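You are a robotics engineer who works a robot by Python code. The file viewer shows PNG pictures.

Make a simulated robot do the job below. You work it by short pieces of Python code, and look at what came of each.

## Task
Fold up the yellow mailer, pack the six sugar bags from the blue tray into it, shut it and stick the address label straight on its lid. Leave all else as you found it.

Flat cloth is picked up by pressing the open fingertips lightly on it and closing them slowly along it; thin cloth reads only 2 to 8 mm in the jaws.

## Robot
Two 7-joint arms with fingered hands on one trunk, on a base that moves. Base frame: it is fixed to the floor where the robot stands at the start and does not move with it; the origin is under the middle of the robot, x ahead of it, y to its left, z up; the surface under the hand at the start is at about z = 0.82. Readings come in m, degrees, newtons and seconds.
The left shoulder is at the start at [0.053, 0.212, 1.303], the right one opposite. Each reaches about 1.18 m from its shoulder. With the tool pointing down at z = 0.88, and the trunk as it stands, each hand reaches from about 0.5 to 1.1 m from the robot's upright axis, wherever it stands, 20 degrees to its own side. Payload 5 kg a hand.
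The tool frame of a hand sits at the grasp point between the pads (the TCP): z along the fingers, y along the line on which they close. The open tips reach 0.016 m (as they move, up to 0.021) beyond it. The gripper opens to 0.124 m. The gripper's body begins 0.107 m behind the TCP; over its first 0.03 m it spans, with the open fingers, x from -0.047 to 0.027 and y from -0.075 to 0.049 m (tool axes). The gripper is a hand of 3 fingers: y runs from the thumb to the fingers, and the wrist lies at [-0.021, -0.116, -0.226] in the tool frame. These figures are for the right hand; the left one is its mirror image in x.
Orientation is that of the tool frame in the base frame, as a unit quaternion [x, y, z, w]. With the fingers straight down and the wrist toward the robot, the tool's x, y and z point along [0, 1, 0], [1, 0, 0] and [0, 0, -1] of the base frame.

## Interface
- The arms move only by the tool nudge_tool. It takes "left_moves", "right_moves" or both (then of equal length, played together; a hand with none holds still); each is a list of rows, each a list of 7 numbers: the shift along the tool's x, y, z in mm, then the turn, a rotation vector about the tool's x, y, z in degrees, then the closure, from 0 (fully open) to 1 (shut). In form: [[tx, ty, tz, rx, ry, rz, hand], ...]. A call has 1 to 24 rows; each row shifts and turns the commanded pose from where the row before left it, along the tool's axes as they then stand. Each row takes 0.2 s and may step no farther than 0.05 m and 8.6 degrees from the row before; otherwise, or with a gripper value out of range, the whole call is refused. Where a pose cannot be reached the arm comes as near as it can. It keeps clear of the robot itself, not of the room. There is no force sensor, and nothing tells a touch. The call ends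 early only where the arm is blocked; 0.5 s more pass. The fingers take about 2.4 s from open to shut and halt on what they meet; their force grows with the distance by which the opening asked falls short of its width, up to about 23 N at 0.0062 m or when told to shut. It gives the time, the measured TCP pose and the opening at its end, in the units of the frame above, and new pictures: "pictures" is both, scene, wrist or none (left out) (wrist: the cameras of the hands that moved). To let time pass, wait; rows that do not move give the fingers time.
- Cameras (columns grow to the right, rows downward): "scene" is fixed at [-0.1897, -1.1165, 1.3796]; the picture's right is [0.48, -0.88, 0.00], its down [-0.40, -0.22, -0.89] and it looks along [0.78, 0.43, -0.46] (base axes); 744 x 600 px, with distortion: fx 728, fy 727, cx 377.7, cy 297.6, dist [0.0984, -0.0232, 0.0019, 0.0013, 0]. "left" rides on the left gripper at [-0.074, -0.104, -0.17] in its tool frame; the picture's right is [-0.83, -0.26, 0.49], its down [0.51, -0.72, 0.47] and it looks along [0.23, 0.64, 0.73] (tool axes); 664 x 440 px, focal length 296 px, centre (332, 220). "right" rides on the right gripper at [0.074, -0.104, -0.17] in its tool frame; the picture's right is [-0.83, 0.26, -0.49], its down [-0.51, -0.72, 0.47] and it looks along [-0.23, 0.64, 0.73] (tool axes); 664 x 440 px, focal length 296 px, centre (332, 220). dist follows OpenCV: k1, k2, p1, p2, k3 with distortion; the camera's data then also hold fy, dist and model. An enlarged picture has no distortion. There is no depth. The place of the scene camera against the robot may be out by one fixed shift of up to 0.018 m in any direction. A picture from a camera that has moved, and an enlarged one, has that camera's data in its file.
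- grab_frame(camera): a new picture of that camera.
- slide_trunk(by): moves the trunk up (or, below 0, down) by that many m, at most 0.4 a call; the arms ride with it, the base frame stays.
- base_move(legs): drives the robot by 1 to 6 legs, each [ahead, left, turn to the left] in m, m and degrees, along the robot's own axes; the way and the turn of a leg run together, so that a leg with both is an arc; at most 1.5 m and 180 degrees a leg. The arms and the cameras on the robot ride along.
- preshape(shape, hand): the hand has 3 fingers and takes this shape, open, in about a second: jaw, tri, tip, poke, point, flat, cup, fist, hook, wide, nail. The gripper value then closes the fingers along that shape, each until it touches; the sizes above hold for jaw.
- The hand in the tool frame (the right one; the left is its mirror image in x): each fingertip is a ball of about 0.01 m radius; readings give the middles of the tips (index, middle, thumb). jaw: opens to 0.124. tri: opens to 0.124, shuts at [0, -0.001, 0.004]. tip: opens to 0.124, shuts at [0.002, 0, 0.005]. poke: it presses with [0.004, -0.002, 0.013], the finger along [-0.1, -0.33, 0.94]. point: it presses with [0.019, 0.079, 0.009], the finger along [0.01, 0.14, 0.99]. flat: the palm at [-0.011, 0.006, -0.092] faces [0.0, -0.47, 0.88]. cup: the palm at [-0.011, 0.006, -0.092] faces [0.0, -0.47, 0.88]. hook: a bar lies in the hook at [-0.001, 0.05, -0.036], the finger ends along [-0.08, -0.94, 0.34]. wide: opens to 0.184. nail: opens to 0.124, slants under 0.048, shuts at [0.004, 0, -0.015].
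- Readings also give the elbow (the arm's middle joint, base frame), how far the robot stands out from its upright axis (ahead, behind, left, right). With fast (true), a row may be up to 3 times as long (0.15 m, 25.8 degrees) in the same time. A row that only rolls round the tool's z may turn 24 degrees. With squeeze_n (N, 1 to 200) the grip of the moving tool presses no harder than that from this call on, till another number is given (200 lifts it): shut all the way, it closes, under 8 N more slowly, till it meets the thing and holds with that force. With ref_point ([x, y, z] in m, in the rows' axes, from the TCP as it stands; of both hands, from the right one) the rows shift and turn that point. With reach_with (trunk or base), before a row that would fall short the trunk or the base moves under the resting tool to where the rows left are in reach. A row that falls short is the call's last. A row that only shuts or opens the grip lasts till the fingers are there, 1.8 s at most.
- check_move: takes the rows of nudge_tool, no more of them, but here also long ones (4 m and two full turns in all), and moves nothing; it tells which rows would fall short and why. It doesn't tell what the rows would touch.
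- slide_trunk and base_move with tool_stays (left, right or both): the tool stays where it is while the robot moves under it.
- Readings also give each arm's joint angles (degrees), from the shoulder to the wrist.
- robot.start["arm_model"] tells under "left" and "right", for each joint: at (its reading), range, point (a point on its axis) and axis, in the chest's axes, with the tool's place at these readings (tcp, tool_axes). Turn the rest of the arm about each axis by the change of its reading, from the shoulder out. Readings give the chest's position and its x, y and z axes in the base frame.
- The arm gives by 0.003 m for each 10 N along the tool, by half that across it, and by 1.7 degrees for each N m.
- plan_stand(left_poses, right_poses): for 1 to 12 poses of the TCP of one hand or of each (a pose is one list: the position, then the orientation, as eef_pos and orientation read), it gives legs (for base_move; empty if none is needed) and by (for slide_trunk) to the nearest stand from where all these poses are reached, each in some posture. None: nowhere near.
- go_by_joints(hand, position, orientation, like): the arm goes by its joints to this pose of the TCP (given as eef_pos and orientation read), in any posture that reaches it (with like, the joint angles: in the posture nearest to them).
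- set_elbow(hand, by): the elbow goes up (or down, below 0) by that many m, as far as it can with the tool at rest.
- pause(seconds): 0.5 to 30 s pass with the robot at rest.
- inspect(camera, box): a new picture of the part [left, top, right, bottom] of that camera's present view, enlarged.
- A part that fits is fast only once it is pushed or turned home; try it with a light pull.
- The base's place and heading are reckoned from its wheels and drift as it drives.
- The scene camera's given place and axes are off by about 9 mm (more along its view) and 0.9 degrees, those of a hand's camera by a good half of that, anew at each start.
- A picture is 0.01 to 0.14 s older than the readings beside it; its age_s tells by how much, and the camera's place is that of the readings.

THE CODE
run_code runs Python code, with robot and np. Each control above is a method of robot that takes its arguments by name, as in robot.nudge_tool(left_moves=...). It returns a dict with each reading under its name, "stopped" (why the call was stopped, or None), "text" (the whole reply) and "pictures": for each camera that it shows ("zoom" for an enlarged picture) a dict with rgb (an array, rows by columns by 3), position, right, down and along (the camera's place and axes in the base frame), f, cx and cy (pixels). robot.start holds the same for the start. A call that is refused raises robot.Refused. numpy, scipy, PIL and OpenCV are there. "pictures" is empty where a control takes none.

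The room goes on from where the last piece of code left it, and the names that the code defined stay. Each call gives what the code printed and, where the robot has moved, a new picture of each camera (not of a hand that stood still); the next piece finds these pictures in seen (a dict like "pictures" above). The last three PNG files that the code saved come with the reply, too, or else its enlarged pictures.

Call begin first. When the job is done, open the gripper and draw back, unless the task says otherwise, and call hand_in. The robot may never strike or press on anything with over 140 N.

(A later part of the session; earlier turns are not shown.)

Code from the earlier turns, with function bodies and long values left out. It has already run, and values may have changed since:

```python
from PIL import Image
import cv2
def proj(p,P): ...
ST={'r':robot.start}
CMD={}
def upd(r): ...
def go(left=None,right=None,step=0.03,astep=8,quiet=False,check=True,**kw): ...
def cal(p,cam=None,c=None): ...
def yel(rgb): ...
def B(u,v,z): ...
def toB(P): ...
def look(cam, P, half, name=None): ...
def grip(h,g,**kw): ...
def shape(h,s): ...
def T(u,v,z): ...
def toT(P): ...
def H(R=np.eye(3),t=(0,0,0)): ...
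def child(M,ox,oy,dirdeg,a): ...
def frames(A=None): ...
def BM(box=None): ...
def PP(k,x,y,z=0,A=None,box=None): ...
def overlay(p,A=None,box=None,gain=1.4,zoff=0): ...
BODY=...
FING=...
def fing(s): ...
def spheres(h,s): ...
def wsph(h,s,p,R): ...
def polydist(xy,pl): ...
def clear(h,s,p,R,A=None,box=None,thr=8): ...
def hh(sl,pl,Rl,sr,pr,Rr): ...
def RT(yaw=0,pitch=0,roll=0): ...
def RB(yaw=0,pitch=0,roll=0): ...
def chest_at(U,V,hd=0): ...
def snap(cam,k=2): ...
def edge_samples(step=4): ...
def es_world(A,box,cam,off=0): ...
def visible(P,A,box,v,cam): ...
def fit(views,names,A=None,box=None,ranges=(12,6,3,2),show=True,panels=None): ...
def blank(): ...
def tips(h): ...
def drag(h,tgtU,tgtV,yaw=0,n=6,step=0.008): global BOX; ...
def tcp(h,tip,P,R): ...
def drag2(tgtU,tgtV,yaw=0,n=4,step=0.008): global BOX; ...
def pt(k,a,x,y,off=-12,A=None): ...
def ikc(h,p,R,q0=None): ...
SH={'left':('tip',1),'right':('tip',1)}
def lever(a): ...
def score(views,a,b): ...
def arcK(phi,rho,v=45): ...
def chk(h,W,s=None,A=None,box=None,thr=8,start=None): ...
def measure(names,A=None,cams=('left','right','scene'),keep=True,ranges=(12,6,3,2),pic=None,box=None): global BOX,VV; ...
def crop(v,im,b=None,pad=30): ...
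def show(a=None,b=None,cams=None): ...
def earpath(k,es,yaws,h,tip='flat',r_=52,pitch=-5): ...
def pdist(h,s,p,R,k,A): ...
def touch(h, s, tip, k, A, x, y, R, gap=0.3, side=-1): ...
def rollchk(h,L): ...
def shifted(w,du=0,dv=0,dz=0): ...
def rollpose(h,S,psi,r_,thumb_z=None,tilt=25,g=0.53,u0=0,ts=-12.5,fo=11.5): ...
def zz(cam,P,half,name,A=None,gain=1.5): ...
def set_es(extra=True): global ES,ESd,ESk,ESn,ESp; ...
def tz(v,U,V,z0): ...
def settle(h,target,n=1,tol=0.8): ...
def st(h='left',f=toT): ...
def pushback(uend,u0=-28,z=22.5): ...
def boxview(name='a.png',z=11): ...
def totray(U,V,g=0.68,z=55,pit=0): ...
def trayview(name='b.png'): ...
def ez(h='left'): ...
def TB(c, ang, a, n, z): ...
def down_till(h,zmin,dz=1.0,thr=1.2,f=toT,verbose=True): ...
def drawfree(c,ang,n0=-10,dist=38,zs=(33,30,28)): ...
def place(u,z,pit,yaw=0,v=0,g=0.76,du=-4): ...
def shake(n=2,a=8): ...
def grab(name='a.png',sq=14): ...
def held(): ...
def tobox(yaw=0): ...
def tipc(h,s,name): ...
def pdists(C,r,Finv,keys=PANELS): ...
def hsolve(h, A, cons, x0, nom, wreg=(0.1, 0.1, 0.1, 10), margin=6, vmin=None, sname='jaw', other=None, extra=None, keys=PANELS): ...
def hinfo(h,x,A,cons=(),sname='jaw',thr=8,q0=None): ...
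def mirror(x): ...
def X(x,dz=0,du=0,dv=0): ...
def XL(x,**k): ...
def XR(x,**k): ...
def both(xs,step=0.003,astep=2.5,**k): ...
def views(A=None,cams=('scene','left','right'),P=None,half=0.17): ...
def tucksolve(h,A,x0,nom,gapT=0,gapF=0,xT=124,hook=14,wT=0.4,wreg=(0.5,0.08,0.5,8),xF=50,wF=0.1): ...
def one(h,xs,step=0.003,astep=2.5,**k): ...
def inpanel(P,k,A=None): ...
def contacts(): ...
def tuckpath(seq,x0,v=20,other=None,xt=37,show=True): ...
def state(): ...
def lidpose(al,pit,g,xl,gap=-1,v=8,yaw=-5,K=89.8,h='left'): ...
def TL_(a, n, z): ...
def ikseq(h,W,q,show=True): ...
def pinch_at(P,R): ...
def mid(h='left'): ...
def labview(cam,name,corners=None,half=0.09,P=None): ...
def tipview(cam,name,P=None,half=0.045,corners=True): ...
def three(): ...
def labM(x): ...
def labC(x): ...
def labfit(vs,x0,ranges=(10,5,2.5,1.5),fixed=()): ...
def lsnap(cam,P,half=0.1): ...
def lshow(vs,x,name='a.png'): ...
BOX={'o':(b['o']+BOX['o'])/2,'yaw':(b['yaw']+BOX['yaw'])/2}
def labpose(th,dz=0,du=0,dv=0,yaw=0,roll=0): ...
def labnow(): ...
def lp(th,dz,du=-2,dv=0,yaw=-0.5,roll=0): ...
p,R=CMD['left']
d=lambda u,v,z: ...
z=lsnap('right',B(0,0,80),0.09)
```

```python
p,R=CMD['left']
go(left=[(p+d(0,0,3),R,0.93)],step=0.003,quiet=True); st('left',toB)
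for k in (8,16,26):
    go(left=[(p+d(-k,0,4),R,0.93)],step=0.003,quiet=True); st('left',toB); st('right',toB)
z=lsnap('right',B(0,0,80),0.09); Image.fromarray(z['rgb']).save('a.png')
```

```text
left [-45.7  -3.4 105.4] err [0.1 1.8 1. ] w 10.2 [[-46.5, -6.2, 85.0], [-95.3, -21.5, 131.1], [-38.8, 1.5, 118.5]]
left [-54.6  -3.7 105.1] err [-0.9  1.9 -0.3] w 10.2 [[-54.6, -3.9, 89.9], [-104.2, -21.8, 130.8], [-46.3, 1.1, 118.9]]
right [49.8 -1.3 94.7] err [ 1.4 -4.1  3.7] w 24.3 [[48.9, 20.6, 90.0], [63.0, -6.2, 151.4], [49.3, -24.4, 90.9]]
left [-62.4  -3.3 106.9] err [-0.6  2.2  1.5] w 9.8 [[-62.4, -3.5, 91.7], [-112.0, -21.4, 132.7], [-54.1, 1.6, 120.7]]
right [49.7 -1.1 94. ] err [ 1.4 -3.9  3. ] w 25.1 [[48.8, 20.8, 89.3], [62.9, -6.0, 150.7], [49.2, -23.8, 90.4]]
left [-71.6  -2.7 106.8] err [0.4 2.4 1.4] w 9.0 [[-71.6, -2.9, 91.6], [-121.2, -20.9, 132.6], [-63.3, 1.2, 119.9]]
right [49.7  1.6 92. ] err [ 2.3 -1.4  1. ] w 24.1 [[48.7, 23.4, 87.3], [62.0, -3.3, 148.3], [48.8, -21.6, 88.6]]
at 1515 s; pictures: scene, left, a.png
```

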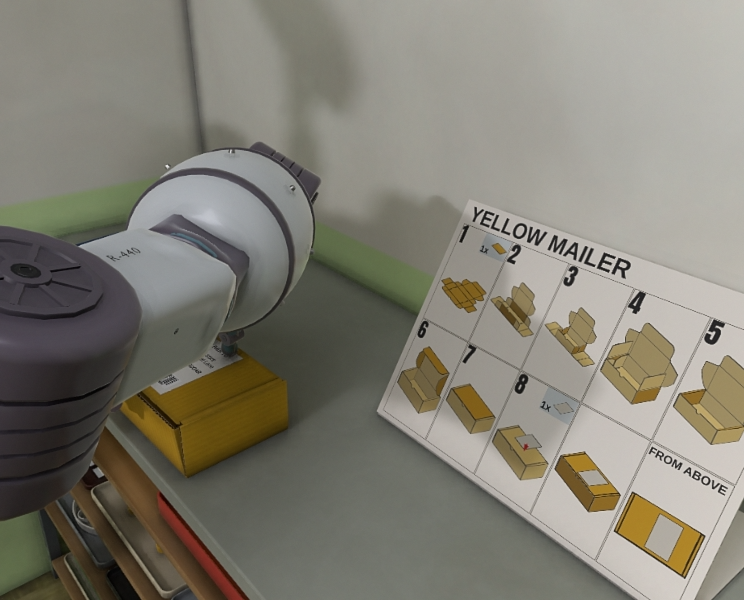

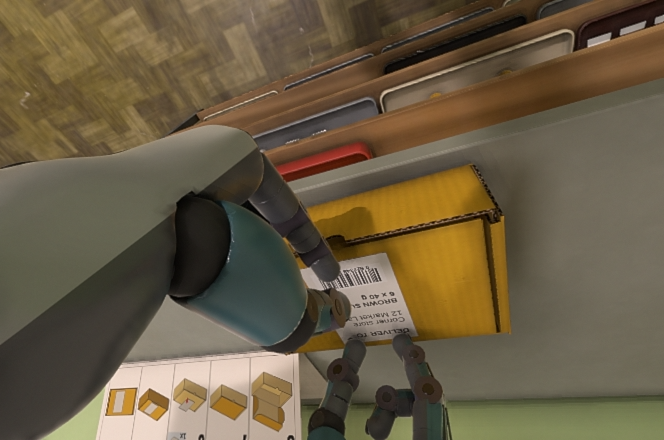

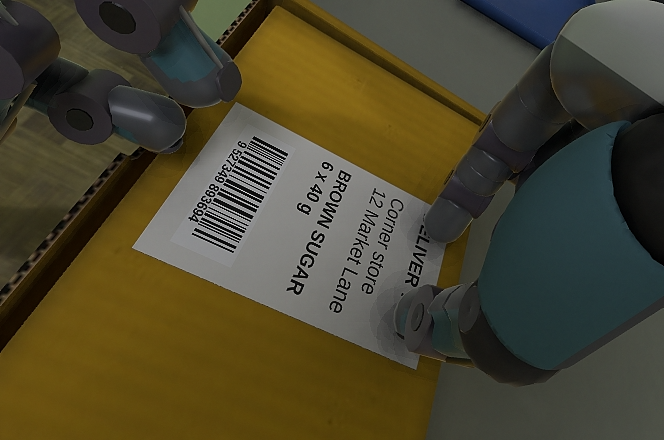

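```python
p,R=CMD['left']
W=[(p+d(-20,0,15),R),(p+d(-60,40,60),R)]
chk('left',W)
go(left=[(*w,0.93) for w in W],step=0.02,quiet=True); st('left',toB)
go(right=[(B(47,2,100),RB(88,0),0.8)],step=0.004,quiet=True)
go(right=[(B(70,-10,140),RB(85,0),0.8),(B(100,-30,180),RB(80,0),0.8)],quiet=True)
vs=[lsnap('right',B(0,0,72),0.13)]
x=labfit(vs,[0,-2,74,0,-1.5,0]); lshow(vs,x); Image.fromarray(vs[0]['rgb']).save('b.png')
```

```text
0 {} hh 94 ik ok [29, 20, -49, 119, 4, -93, -110] [-395, 347, 140]
1 {} hh 112 ik ok [28, 24, -46, 129, 6, -99, -110] [-409, 381, 146]
left [-132.2   36.6  165.9] err [-0.4  2.   0.5] w 9.1 [[-132.2, 36.4, 150.7], [-181.8, 18.5, 191.7], [-123.9, 40.6, 179.0]]
label [-1.1 -2.4 74.   0.3 -2.2  0.6] n [96] med 0.00
at 1519 s; pictures: scene, right, left, a.png, b.png
```

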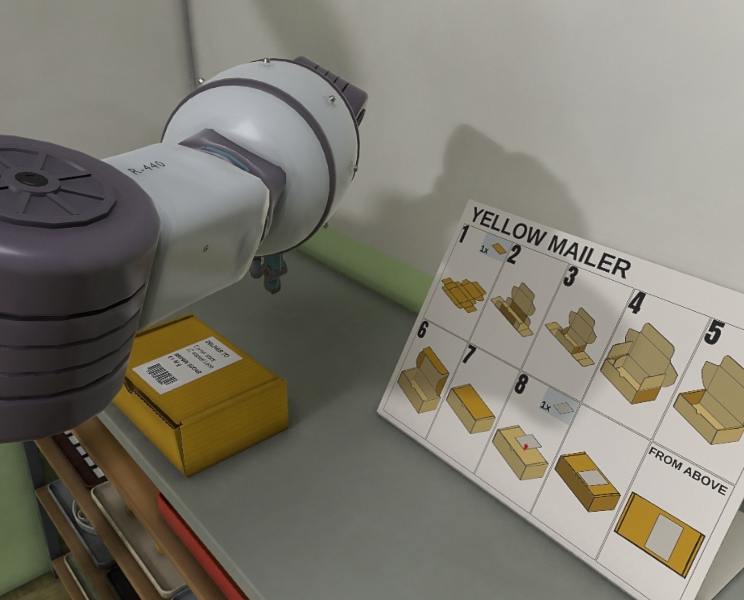

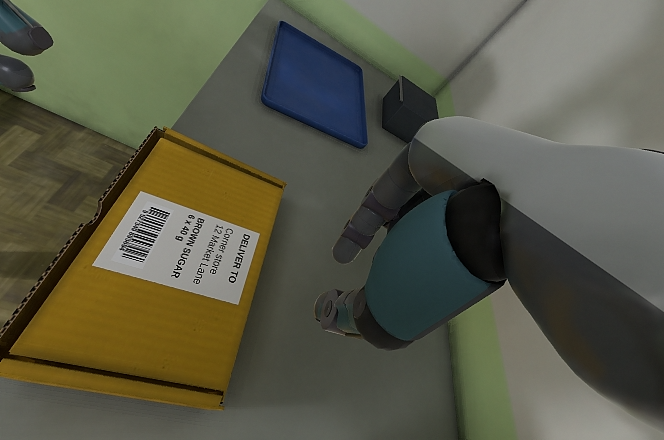

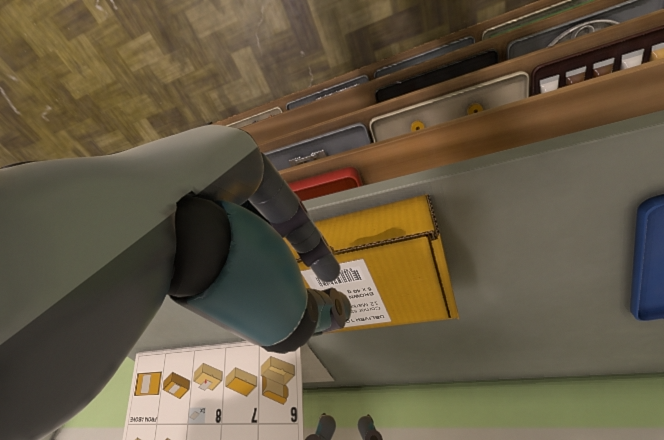

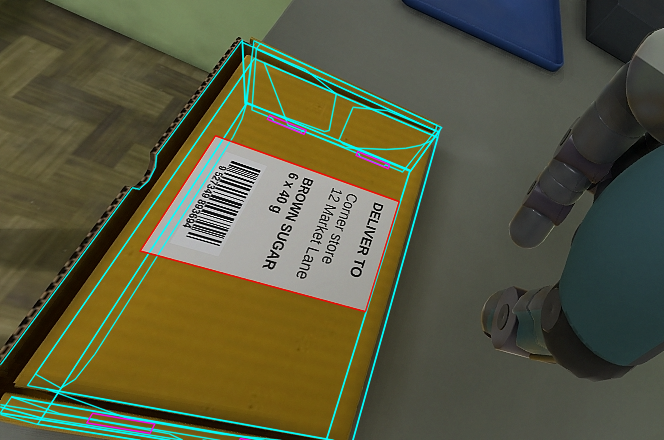

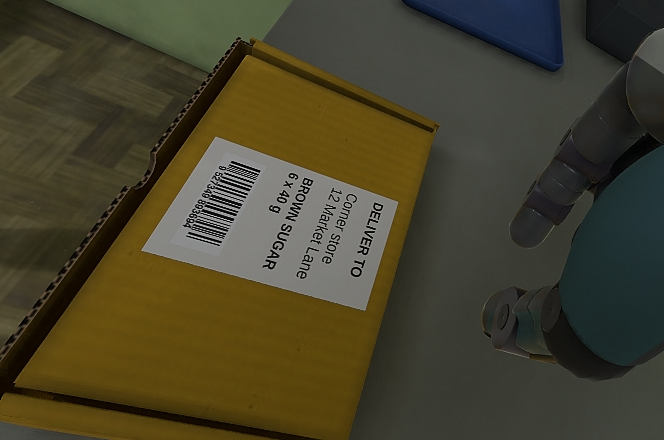

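```python
def lidview(v,x,name,s=4):
    p,R=labM(x); us=np.arange(100,-100,-1/s); vs_=np.arange(140,-140,-1/s)
    U,V=np.meshgrid(us,vs_,indexing='ij'); P=p+np.stack([U,V,0*U],-1).reshape(-1,3)@R.T/1000
    uv=(proj(cal(v),P)-0.5).reshape(U.shape+(2,)).astype(np.float32)
    im=np.clip(cv2.remap(v['rgb'],uv[...,0],uv[...,1],cv2.INTER_LINEAR)*1.4,0,255).astype(np.uint8)
    for k in range(-140,141,10):
        c=int((140-k)*s); cv2.line(im,(c,0),(c,8 if k%50 else 16),(255,0,0),1)
    for k in range(-100,101,10):
        c=int((100-k)*s); cv2.line(im,(0,c),(8 if k%50 else 16,c),(255,0,0),1)
    Image.fromarray(im).save(name); return im
v=snap('right'); im=lidview(v,x,'a.png')
```

```text
at 1519 s; pictures: a.png
```

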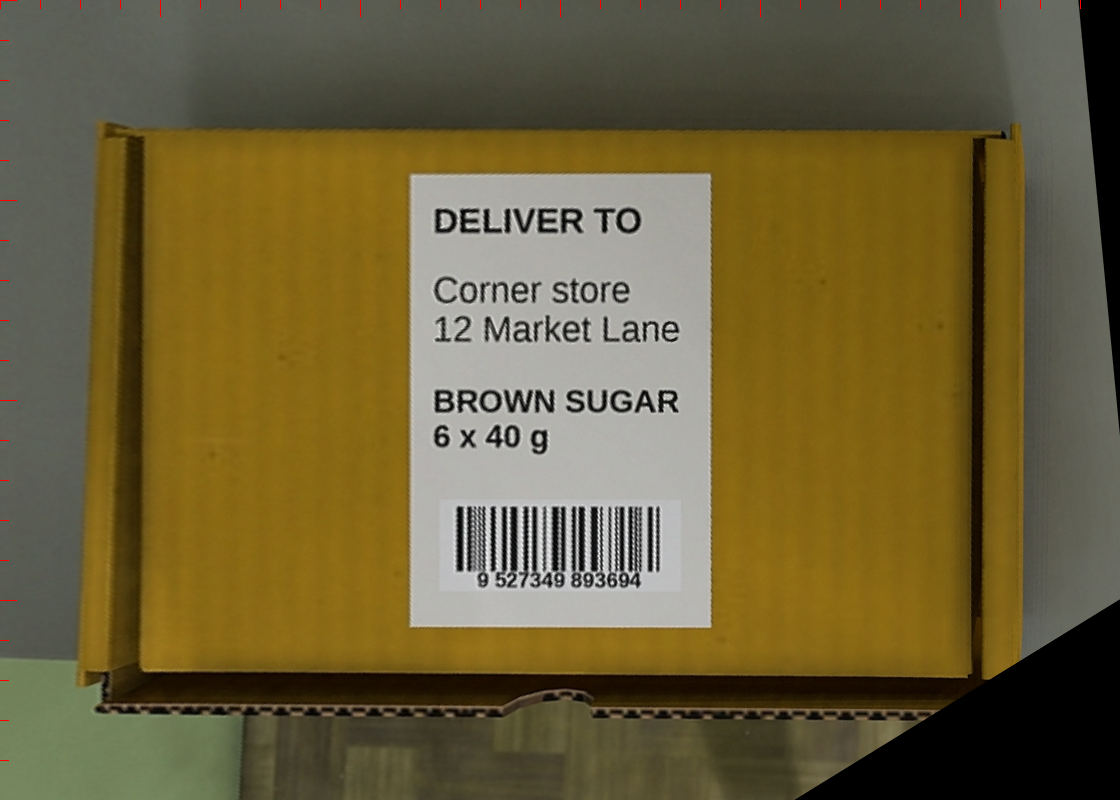

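```python
def press(u,v=0,dz=4,hold=1.5,g=0.8):
    zc=92+(u-49)*0.034
    go(right=[(B(u-2,v+2,zc+8),RB(88,0),g)],step=0.02,quiet=True)
    go(right=[(B(u-2,v+2,zc-dz),RB(88,0),g)],step=0.003,quiet=True)
    upd(robot.pause(seconds=hold)); st('right',toB)
    go(right=[(B(u-2,v+2,zc+8),RB(88,0),g)],step=0.004,quiet=True)
chk('right',[(B(40,0,130),RB(88,0)),(B(0,0,100),RB(88,0)),(B(-45,0,100),RB(88,0))])
go(right=[(B(40,0,130),RB(88,0),0.8)],quiet=True)
press(0,-1)
z=lsnap('right',B(0,0,72),0.1); Image.fromarray(z['rgb']).save('a.png'); x=labfit([z],x)
```

```text
0 {} hh 134 ik ok [73, 26, -75, 75, 96, -62, -50] [-177, -385, 383]
1 {} hh 93 ik ok [71, 29, -76, 81, 93, -59, -47] [-195, -407, 367]
2 {} hh 49 ik ok [69, 32, -77, 90, 90, -57, -42] [-211, -434, 364]
right [ 0.8 -0.4 90.6] err [ 2.2 -2.3  4.3] w 24.6 [[-0.2, 21.5, 86.1], [13.5, -5.5, 146.8], [-0.0, -23.5, 87.1]]
label [-1.  -2.8 73.   0.3 -2.   0.3] n [62] med 0.00
at 1525 s; pictures: scene, right, a.png
```

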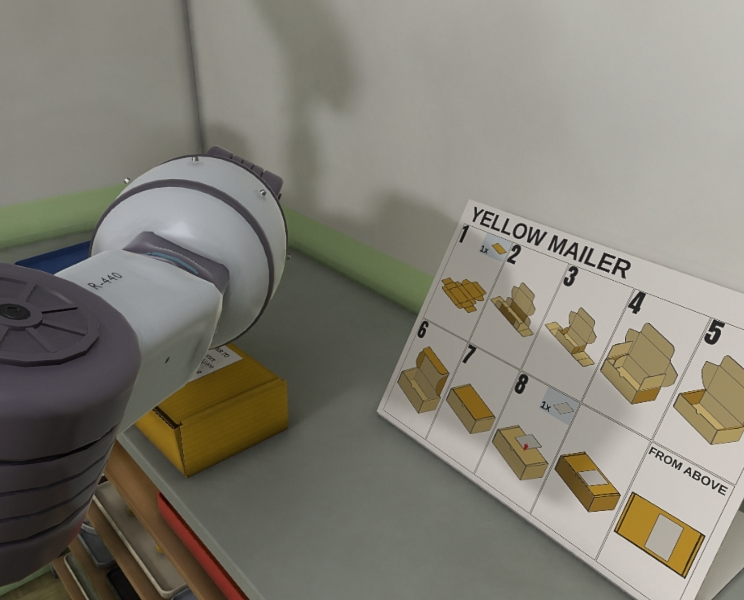

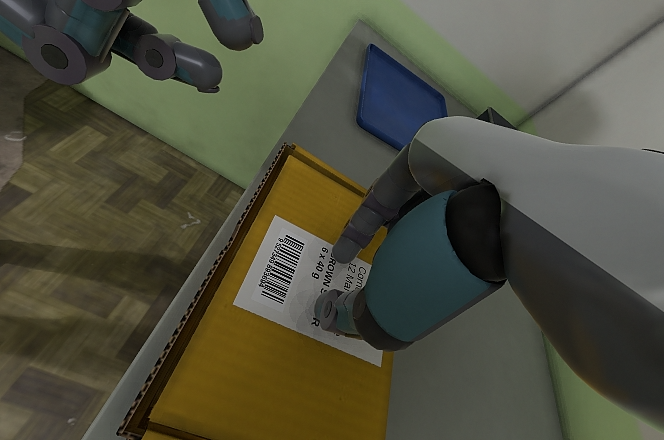

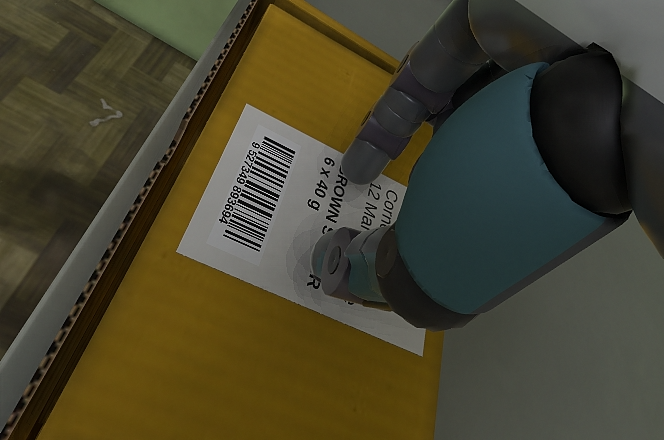

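```python
p,R=CMD['left']; W=[(p+d(-20,60,30),R)]; chk('left',W); go(left=[(*W[0],0.93)],quiet=True)
grip('right',0.72); SH['right']=('tip',0.72)
for u in (-44,-22,0,22,43): press(u,-1.5,g=0.72,hold=1.0)
grip('right',0.97); SH['right']=('tip',0.97)
for u in (40,0,-40): press(u,-1.5,g=0.97,hold=1.0)
go(right=[(B(40,-10,140),RB(85,0),0.97),(B(90,-20,180),RB(80,0),0.97)],quiet=True)
v=snap('right'); z=lsnap('right',B(0,0,72),0.12); x=labfit([z],x); lidview(v,x,'a.png');
```

```text
0 {} hh 94 ik ok [26, 30, -41, 136, 12, -100, -111] [-431, 430, 160]
right [-44.2  -1.6  86.7] err [ 0.9 -2.7  1.9] w 36.1 [[-43.8, 26.1, 82.1], [-31.6, -6.7, 142.9], [-45.5, -30.3, 83.5]]
right [-22.8  -1.5  88.7] err [ 0.4 -2.3  3.1] w 34.2 [[-22.4, 26.2, 84.0], [-10.2, -6.4, 144.9], [-24.3, -29.0, 83.5]]
right [-0.7 -1.9 88.3] err [ 0.3 -2.7  2. ] w 32.9 [[-2.0, 20.2, 84.6], [11.2, -6.9, 151.7], [-2.3, -24.9, 86.3]]
right [21.7  0.  88.7] err [ 1.4 -1.   1.6] w 36.4 [[21.6, 25.5, 83.4], [35.1, -6.0, 145.1], [20.8, -27.6, 86.2]]
right [42.8 -1.3 90.7] err [ 1.1 -2.3  2.9] w 33.0 [[42.9, 25.3, 85.8], [56.0, -7.4, 147.2], [41.7, -29.4, 86.9]]
right [40.6 -2.4 88.6] err [ 1.4 -3.6  0.9] w 6.5 [[37.0, 5.4, 84.9], [54.3, -8.4, 148.5], [39.2, -10.2, 86.8]]
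right [ 1.4 -1.  89.2] err [ 2.6 -2.6  2.9] w 3.9 [[-1.2, 11.3, 84.7], [14.7, -5.9, 145.3], [0.5, -14.3, 85.4]]
right [-39.8  -1.8  87.1] err [ 1.3 -2.9  2.1] w 5.4 [[-42.1, 8.9, 82.2], [-26.3, -6.8, 143.2], [-40.5, -13.6, 84.2]]
label [-1.8 -2.5 72.7  0.2 -2.1  0.6] n [96] med 0.00
at 1565 s; pictures: scene, right, left, a.png
```

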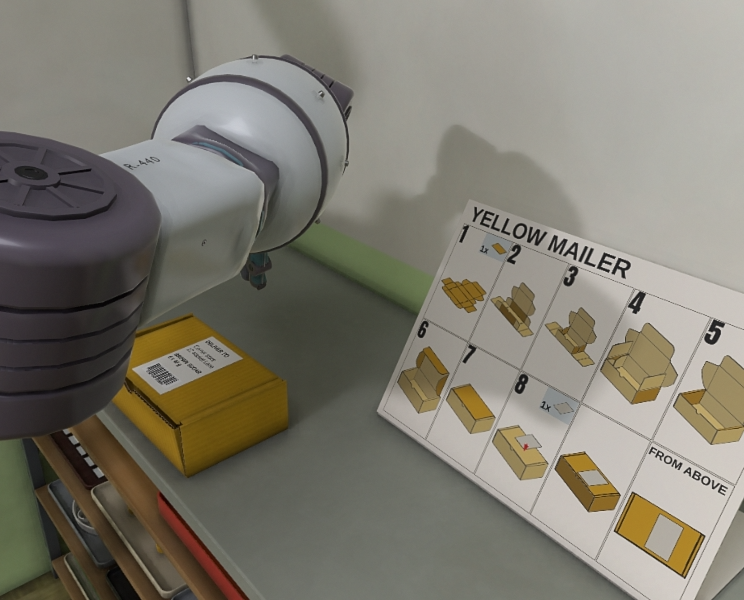

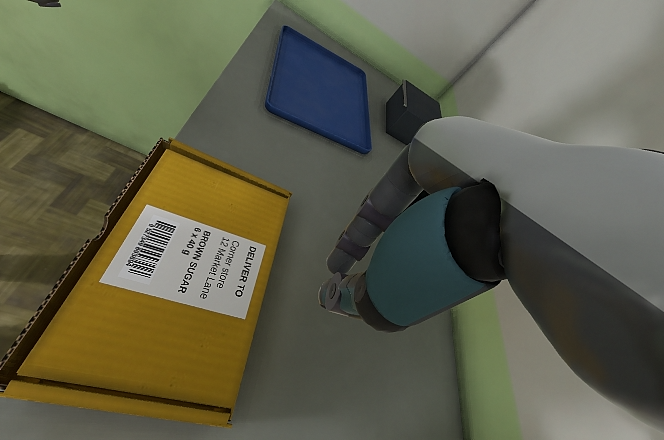

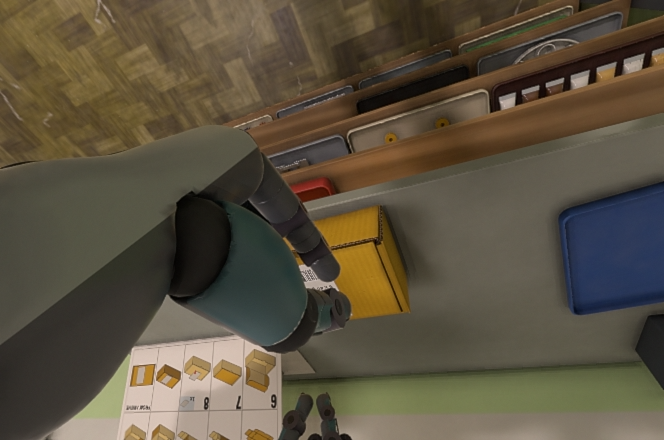

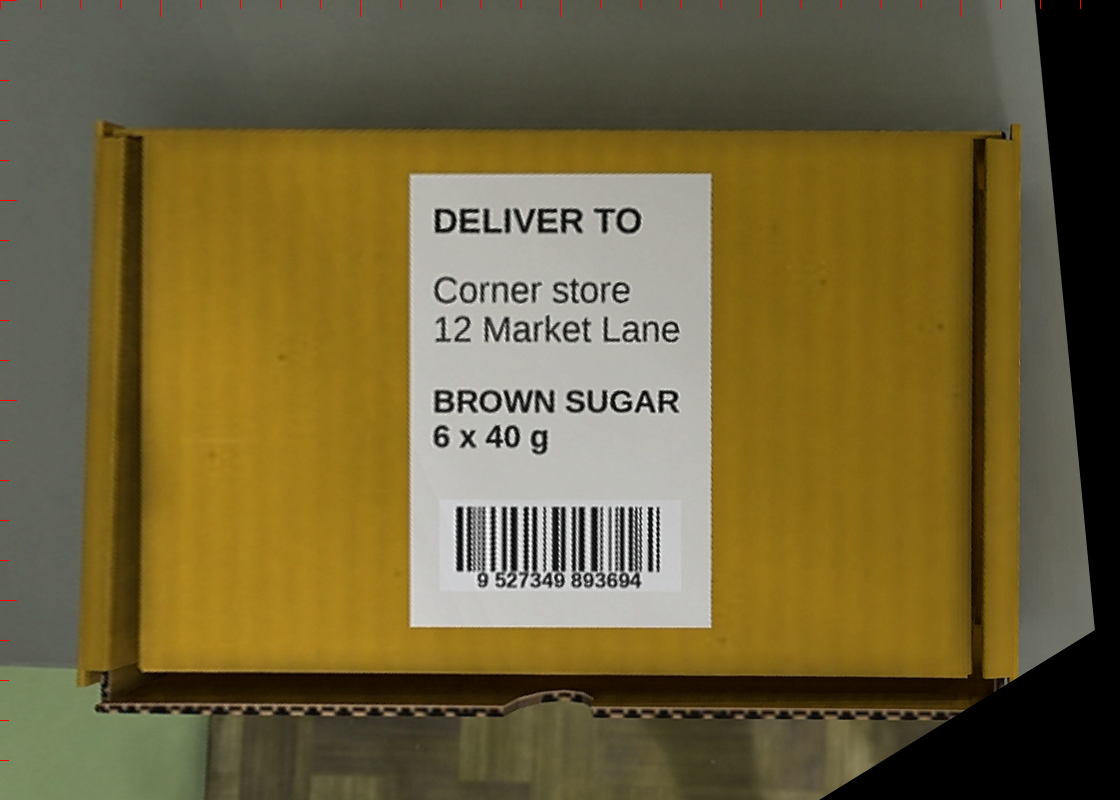

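```python
p,R=CMD['left']; print(toT(p))
W=[(p+d(20,90,30),R),(p+d(40,170,60),R)]; chk('left',W)
print(FING.keys())
W=[(B(40,-25,200),RB(50,0)),(B(0,-25,170),RB(0,0)),(B(0,-25,100),RB(0,0))]; chk('right',W)
```

```text
[-61.7336 117.2364 195.3925]
0 {} hh 228 ik ok [24, 39, -29, 138, 23, -97, -115] [-450, 501, 197]
1 {} hh 256 ik ok [22, 47, -18, 136, 34, -92, -119] [-473, 554, 238]
dict_keys(['jaw0', 'jaw6', 'jaw10', 'flat', 'hook', 'point', 'poke', 'nail7', 'tip10', 'tipL'])
0 {} hh 194 ik ok [73, 34, -71, 93, 67, -59, 4] [-203, -444, 394]
1 {} hh 104 ik ok [63, 29, -67, 105, 29, -85, 64] [-221, -413, 325]
2 {} hh 59 ik ok [59, 29, -70, 102, 25, -80, 65] [-237, -410, 298]
at 1565 s; pictures: none, as the robot has not moved
```

```python
p,R=CMD['left']
go(left=[(p+d(20,90,30),R,0.93),(p+d(40,170,60),R,0.93)],quiet=True); st('left')
go(right=[(B(40,-25,200),RB(50,0),0.97),(B(0,-25,170),RB(0,0),0.97)],quiet=True)
shape('right','wide'); SH['right']='jaw0'
upd(robot.pause(seconds=0.5))
print(np.round(np.array(ST['r']['right_fingertips'])*1000,1)); st('right',toB)
for g in (0.06,0.12,0.2,0.0):
    grip('right',g); print(g,ST['r']['right_width'],np.round(np.array(ST['r']['right_fingertips'])*1000,1).tolist())
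print(FING['jaw0']); print(BODY)
```

```text
left [-25.9 289.4 255.6] err [0.2 1.3 0.2] w 9.1 [[-26.0, 289.2, 240.4], [-75.1, 270.3, 281.5], [-17.7, 293.6, 268.7]]
[[   8.6  100.6  -19.3]
 [ -16.1  102.7  -18.5]
 [  -0.2 -102.5  -20. ]]
right [  2.  -28.1 169.9] err [ 0.8 -3.6 -0.1] w 183.3 [[102.6, -19.7, 189.6], [104.6, -44.4, 188.9], [-100.6, -28.0, 189.4]]
0.06 0.1721 [[8.0, 95.9, -13.8], [-15.8, 97.4, -13.8], [0.8, -97.4, -15.3]]
0.12 0.1615 [[9.3, 87.7, -8.0], [-15.7, 90.0, -7.2], [0.4, -88.7, -7.6]]
0.2 0.1463 [[7.9, 83.1, -3.1], [-15.9, 82.7, -2.2], [-0.4, -83.7, -3.9]]
0.0 0.1834 [[9.0, 101.2, -20.1], [-15.8, 102.1, -17.8], [0.1, -103.5, -18.7]]
[[(-10, 37, -98, 11), (-9, 55, -43, 11), (-9, 66, -12, 10), (-9, 70.5, 4.3, 10)], [(14, 42, -98, 11), (15, 77, -50, 11), (15, 77, -14, 10), (15.6, 72, 5, 10)], [(-5, -38, -118, 19), (-4, -50, -88, 20), (-3, -58, -62, 15), (-1, -69, -21, 11.5), (0, -73, 3, 11)]]
[[(8, -62, -148, 22), (12, 32, -104, 15)], [(-10, -62, -148, 22), (-10, 30, -102, 15)], [(10, -75, -165, 32), (21, -116, -226, 52)], [(-74, -104, -170, 20), (-40, -110, -190, 12)]]
at 1576 s; pictures: scene, right, left
```

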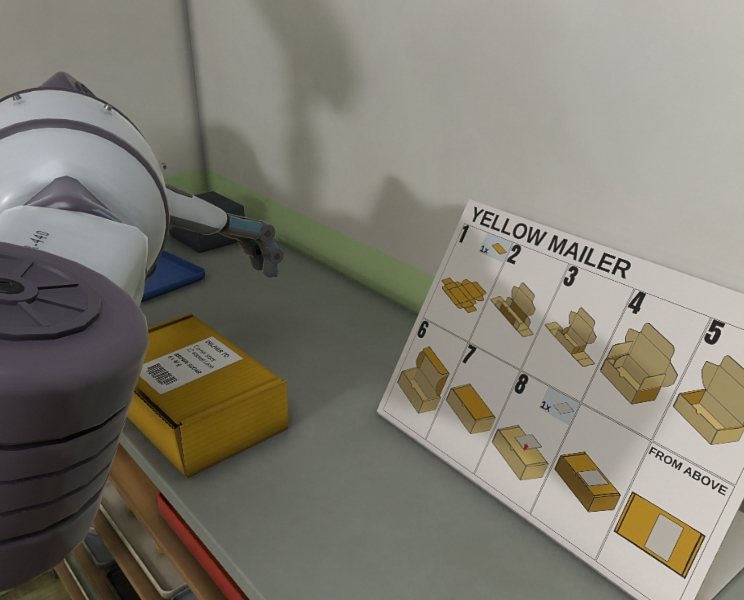

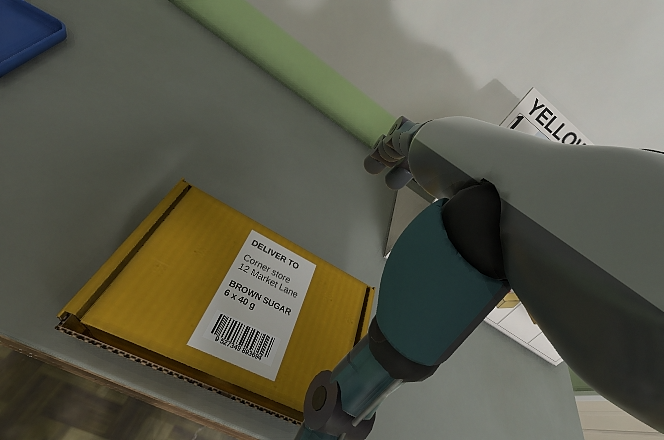

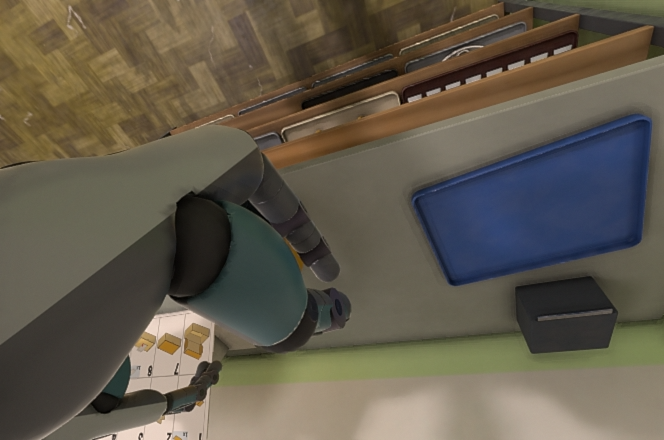

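```python
grip('right',0.06)
go(right=[(B(-6,-22,100),RB(0,0),0.06)],step=0.02,quiet=True); st('right',toB)
go(right=[(B(-6,-22,75),RB(0,0),0.06)],step=0.008,quiet=True); st('right',toB)
go(right=[(B(-6,-22,59),RB(0,0),0.06)],step=0.004,quiet=True); st('right',toB)
z=look('right',B(-50,0,70),0.1,'a.png'); z=look('scene',B(0,-30,60),0.13,'b.png')
```

```text
right [ -4.3 -25.6 100. ] err [ 0.3 -3.9  0. ] w 172.5 [[92.5, -16.3, 113.7], [91.9, -41.8, 113.9], [-101.6, -25.2, 114.5]]
right [ -3.7 -25.1  73.9] err [ 1.  -3.7 -1.1] w 172.5 [[93.1, -15.9, 87.6], [92.5, -41.4, 87.8], [-101.1, -24.7, 88.4]]
right [ -3.5 -23.8  58.4] err [ 1.7 -2.6 -0.6] w 172.5 [[93.3, -14.6, 72.1], [92.7, -40.1, 72.3], [-100.8, -23.5, 72.9]]
at 1581 s; pictures: scene, right, a.png, b.png
```

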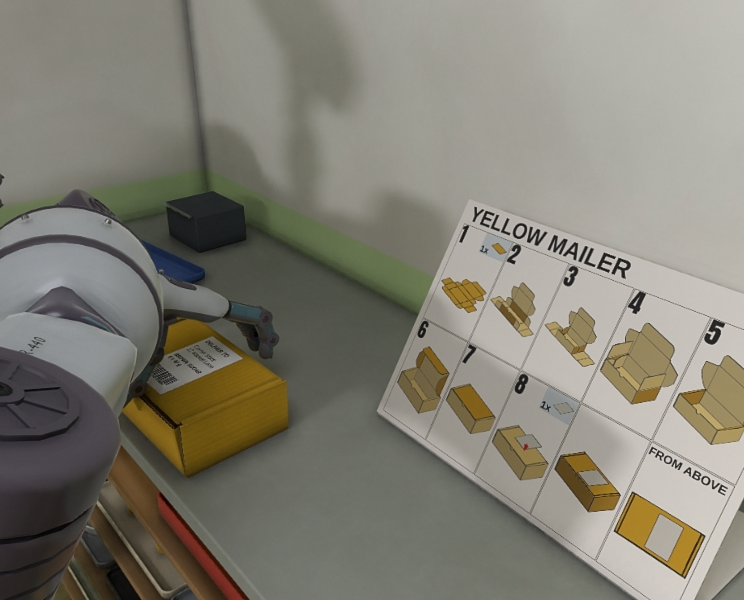

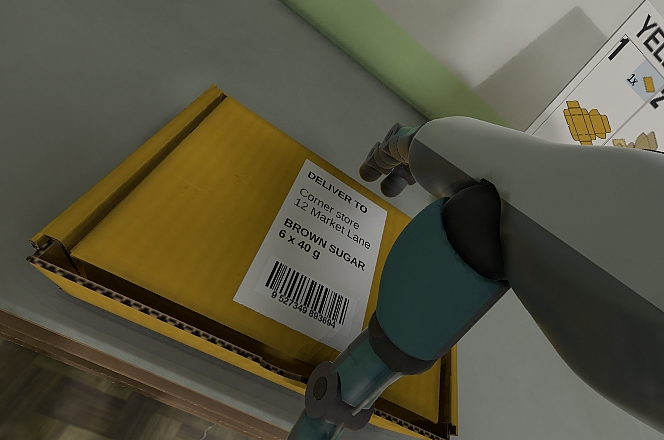

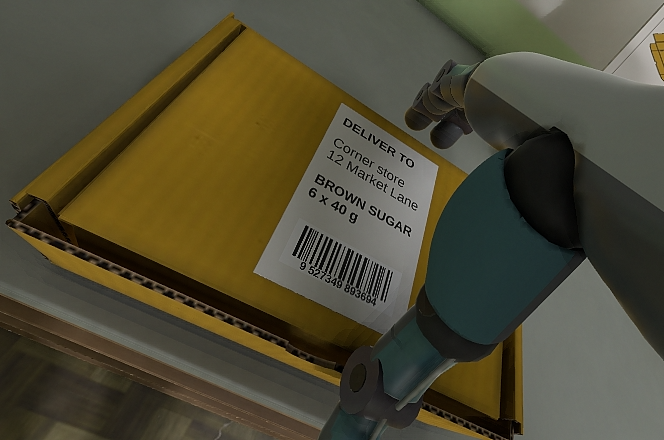

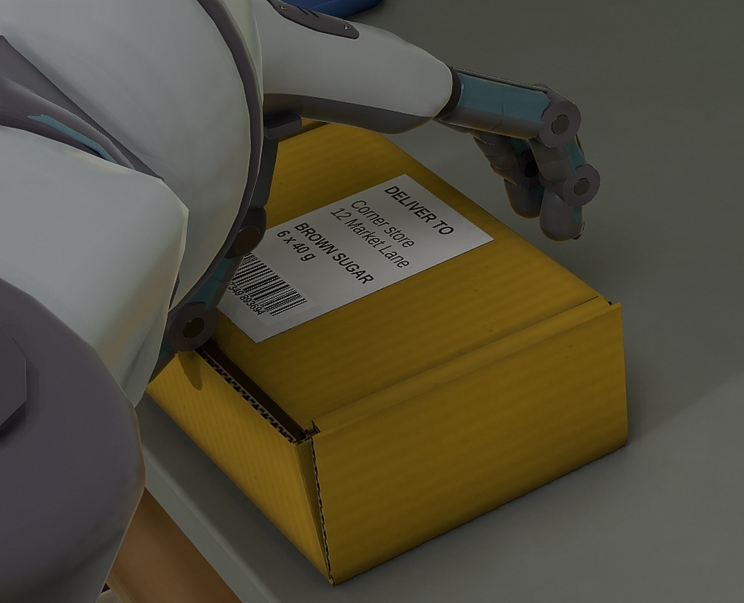

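```python
go(right=[(B(-4,-22,57),RB(0,0),0.06)],step=0.004,quiet=True)
for g in (0.14,0.2,0.25,0.32):
    grip('right',g,squeeze_n=8); st('right',toB)
upd(robot.pause(seconds=1.0)); st('right',toB)
z=look('right',B(-50,0,70),0.1,'a.png'); z=look('scene',B(0,-30,60),0.13,'b.png')
```

```text
right [ -1.5 -23.9  57.2] err [ 1.7 -2.7  0.2] w 158.7 [[86.1, -16.1, 64.6], [87.3, -39.5, 63.0], [-90.3, -24.7, 65.3]]
right [ -1.7 -24.6  57.3] err [ 1.3 -3.2  0.3] w 146.1 [[77.7, -17.0, 59.1], [78.4, -40.6, 59.2], [-83.0, -23.3, 60.5]]
right [ -1.9 -24.6  57.7] err [ 1.1 -3.2  0.7] w 142.0 [[77.3, -16.5, 59.0], [77.2, -40.5, 57.8], [-81.9, -24.6, 60.4]]
right [ -2.  -24.6  57.7] err [ 1.  -3.1  0.7] w 141.9 [[77.2, -16.4, 59.1], [77.1, -40.4, 57.8], [-82.0, -24.6, 60.3]]
right [ -2.  -24.6  57.7] err [ 1.  -3.1  0.7] w 141.9 [[77.2, -16.4, 58.7], [77.1, -40.4, 57.5], [-82.0, -24.6, 60.7]]
at 1588 s; pictures: scene, right, a.png, b.png
```

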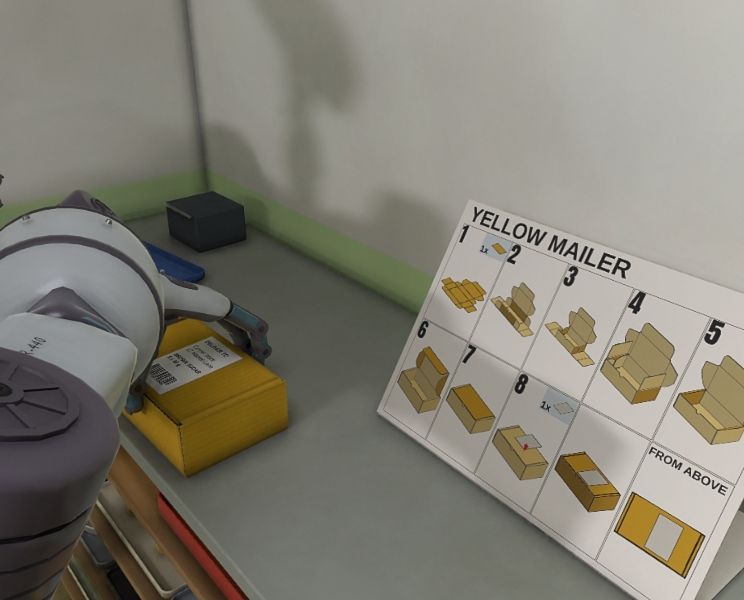

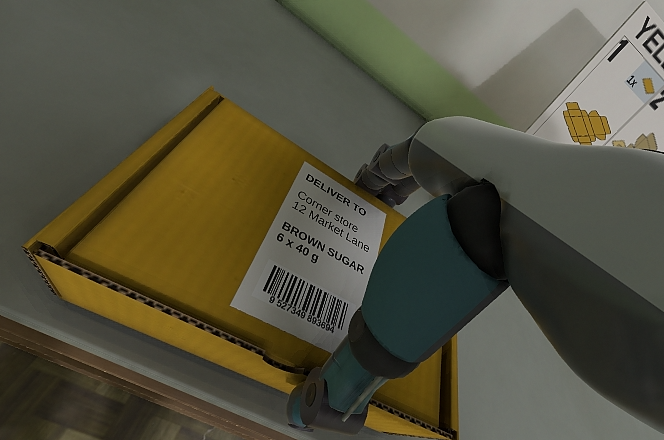

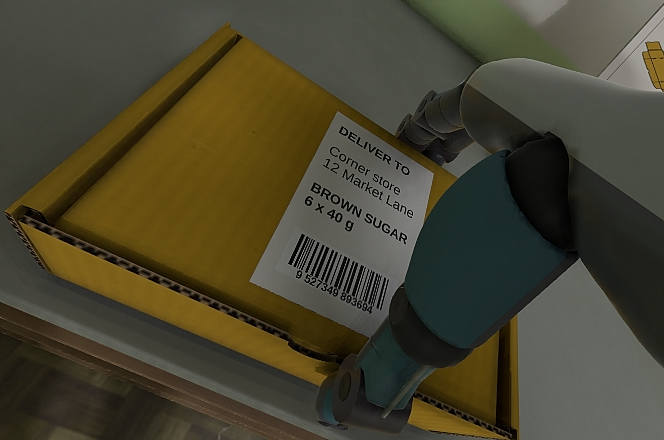

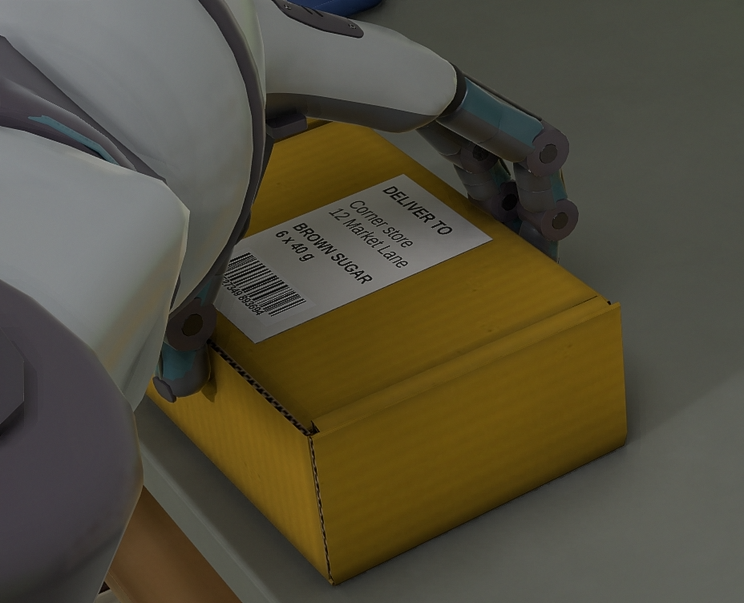

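```python
go(right=[(B(41,-22,57),RB(0,0),0.32)],step=0.004,quiet=True); st('right',toB)
upd(robot.pause(seconds=6))
for g in (0.2,0.14,0.06): grip('right',g); 
st('right',toB)
go(right=[(B(41,-22,85),RB(0,0),0.06)],step=0.006,quiet=True)
go(right=[(B(41,-22,170),RB(0,0),0.06)],step=0.02,quiet=True,squeeze_n=200)
BOX['o']=B(44,0,0)
z=look('right',B(0,0,70),0.13,'a.png'); z=look('scene',B(0,-30,60),0.13,'b.png')
```

```text
right [ 41.9 -24.7  58.2] err [-0.2 -2.8  1.2] w 142.0 [[121.1, -16.5, 59.5], [120.9, -40.5, 58.3], [-38.2, -24.8, 60.9]]
right [ 43.4 -24.3  57.7] err [ 1.4 -3.   0.7] w 173.9 [[139.9, -15.7, 71.4], [140.2, -40.3, 70.1], [-54.4, -24.2, 73.6]]
at 1602 s; pictures: scene, right, a.png, b.png
```

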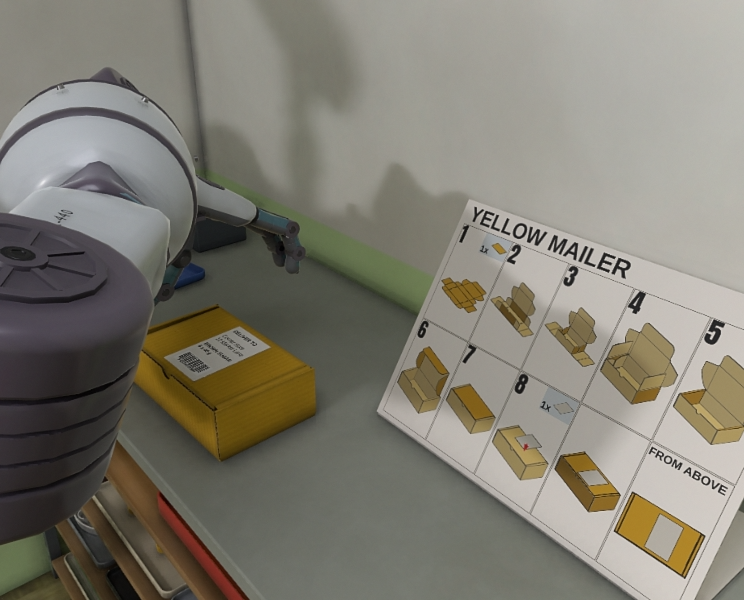

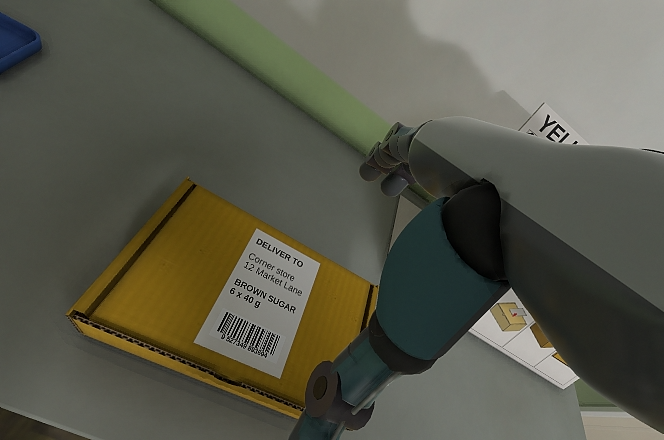

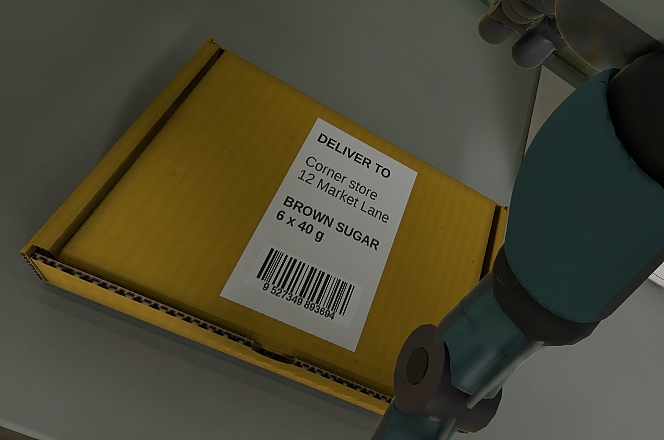

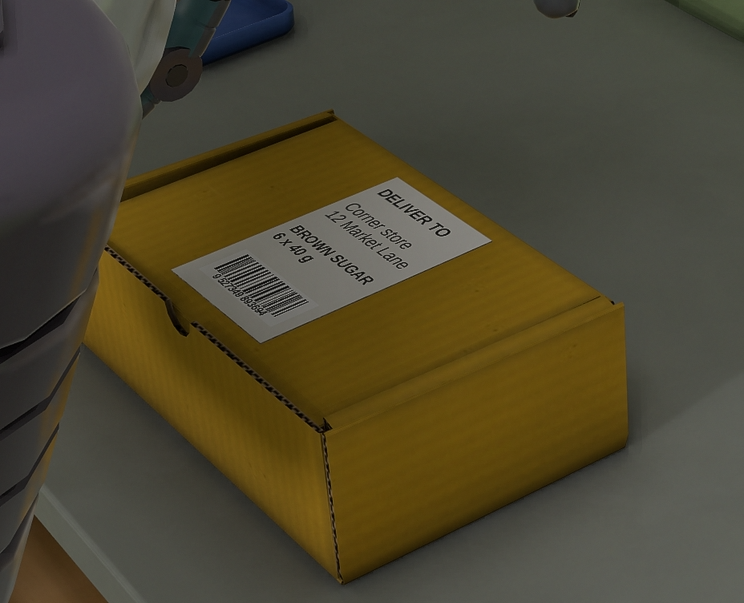

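```python
shape('right','tip'); grip('right',0.8); SH['right']=('tip',0.8)
W=[(B(40,-25,190),RB(50,0)),(B(90,-20,180),RB(80,0))]; chk('right',W+[(B(0,-42,100),RB(88,0))])
go(right=[(*w,0.8) for w in W],quiet=True)
v0=snap('right'); z=lsnap('right',B(0,0,72),0.12); x0_=labfit([z],x); im0=lidview(v0,x0_,'a.png')
```

```text
0 {} hh 203 ik ok [73, 30, -70, 84, 69, -58, -1] [-189, -418, 391]
1 {} hh 308 ik ok [74, 18, -62, 59, 89, -70, -51] [-155, -329, 389]
2 {} hh 288 ik ok [65, 26, -64, 73, 89, -68, -55] [-203, -390, 335]
label [-2.4 -2.  73.5  0.6 -2.1  0.6] n [96] med 0.00
at 1609 s; pictures: scene, right, a.png
```

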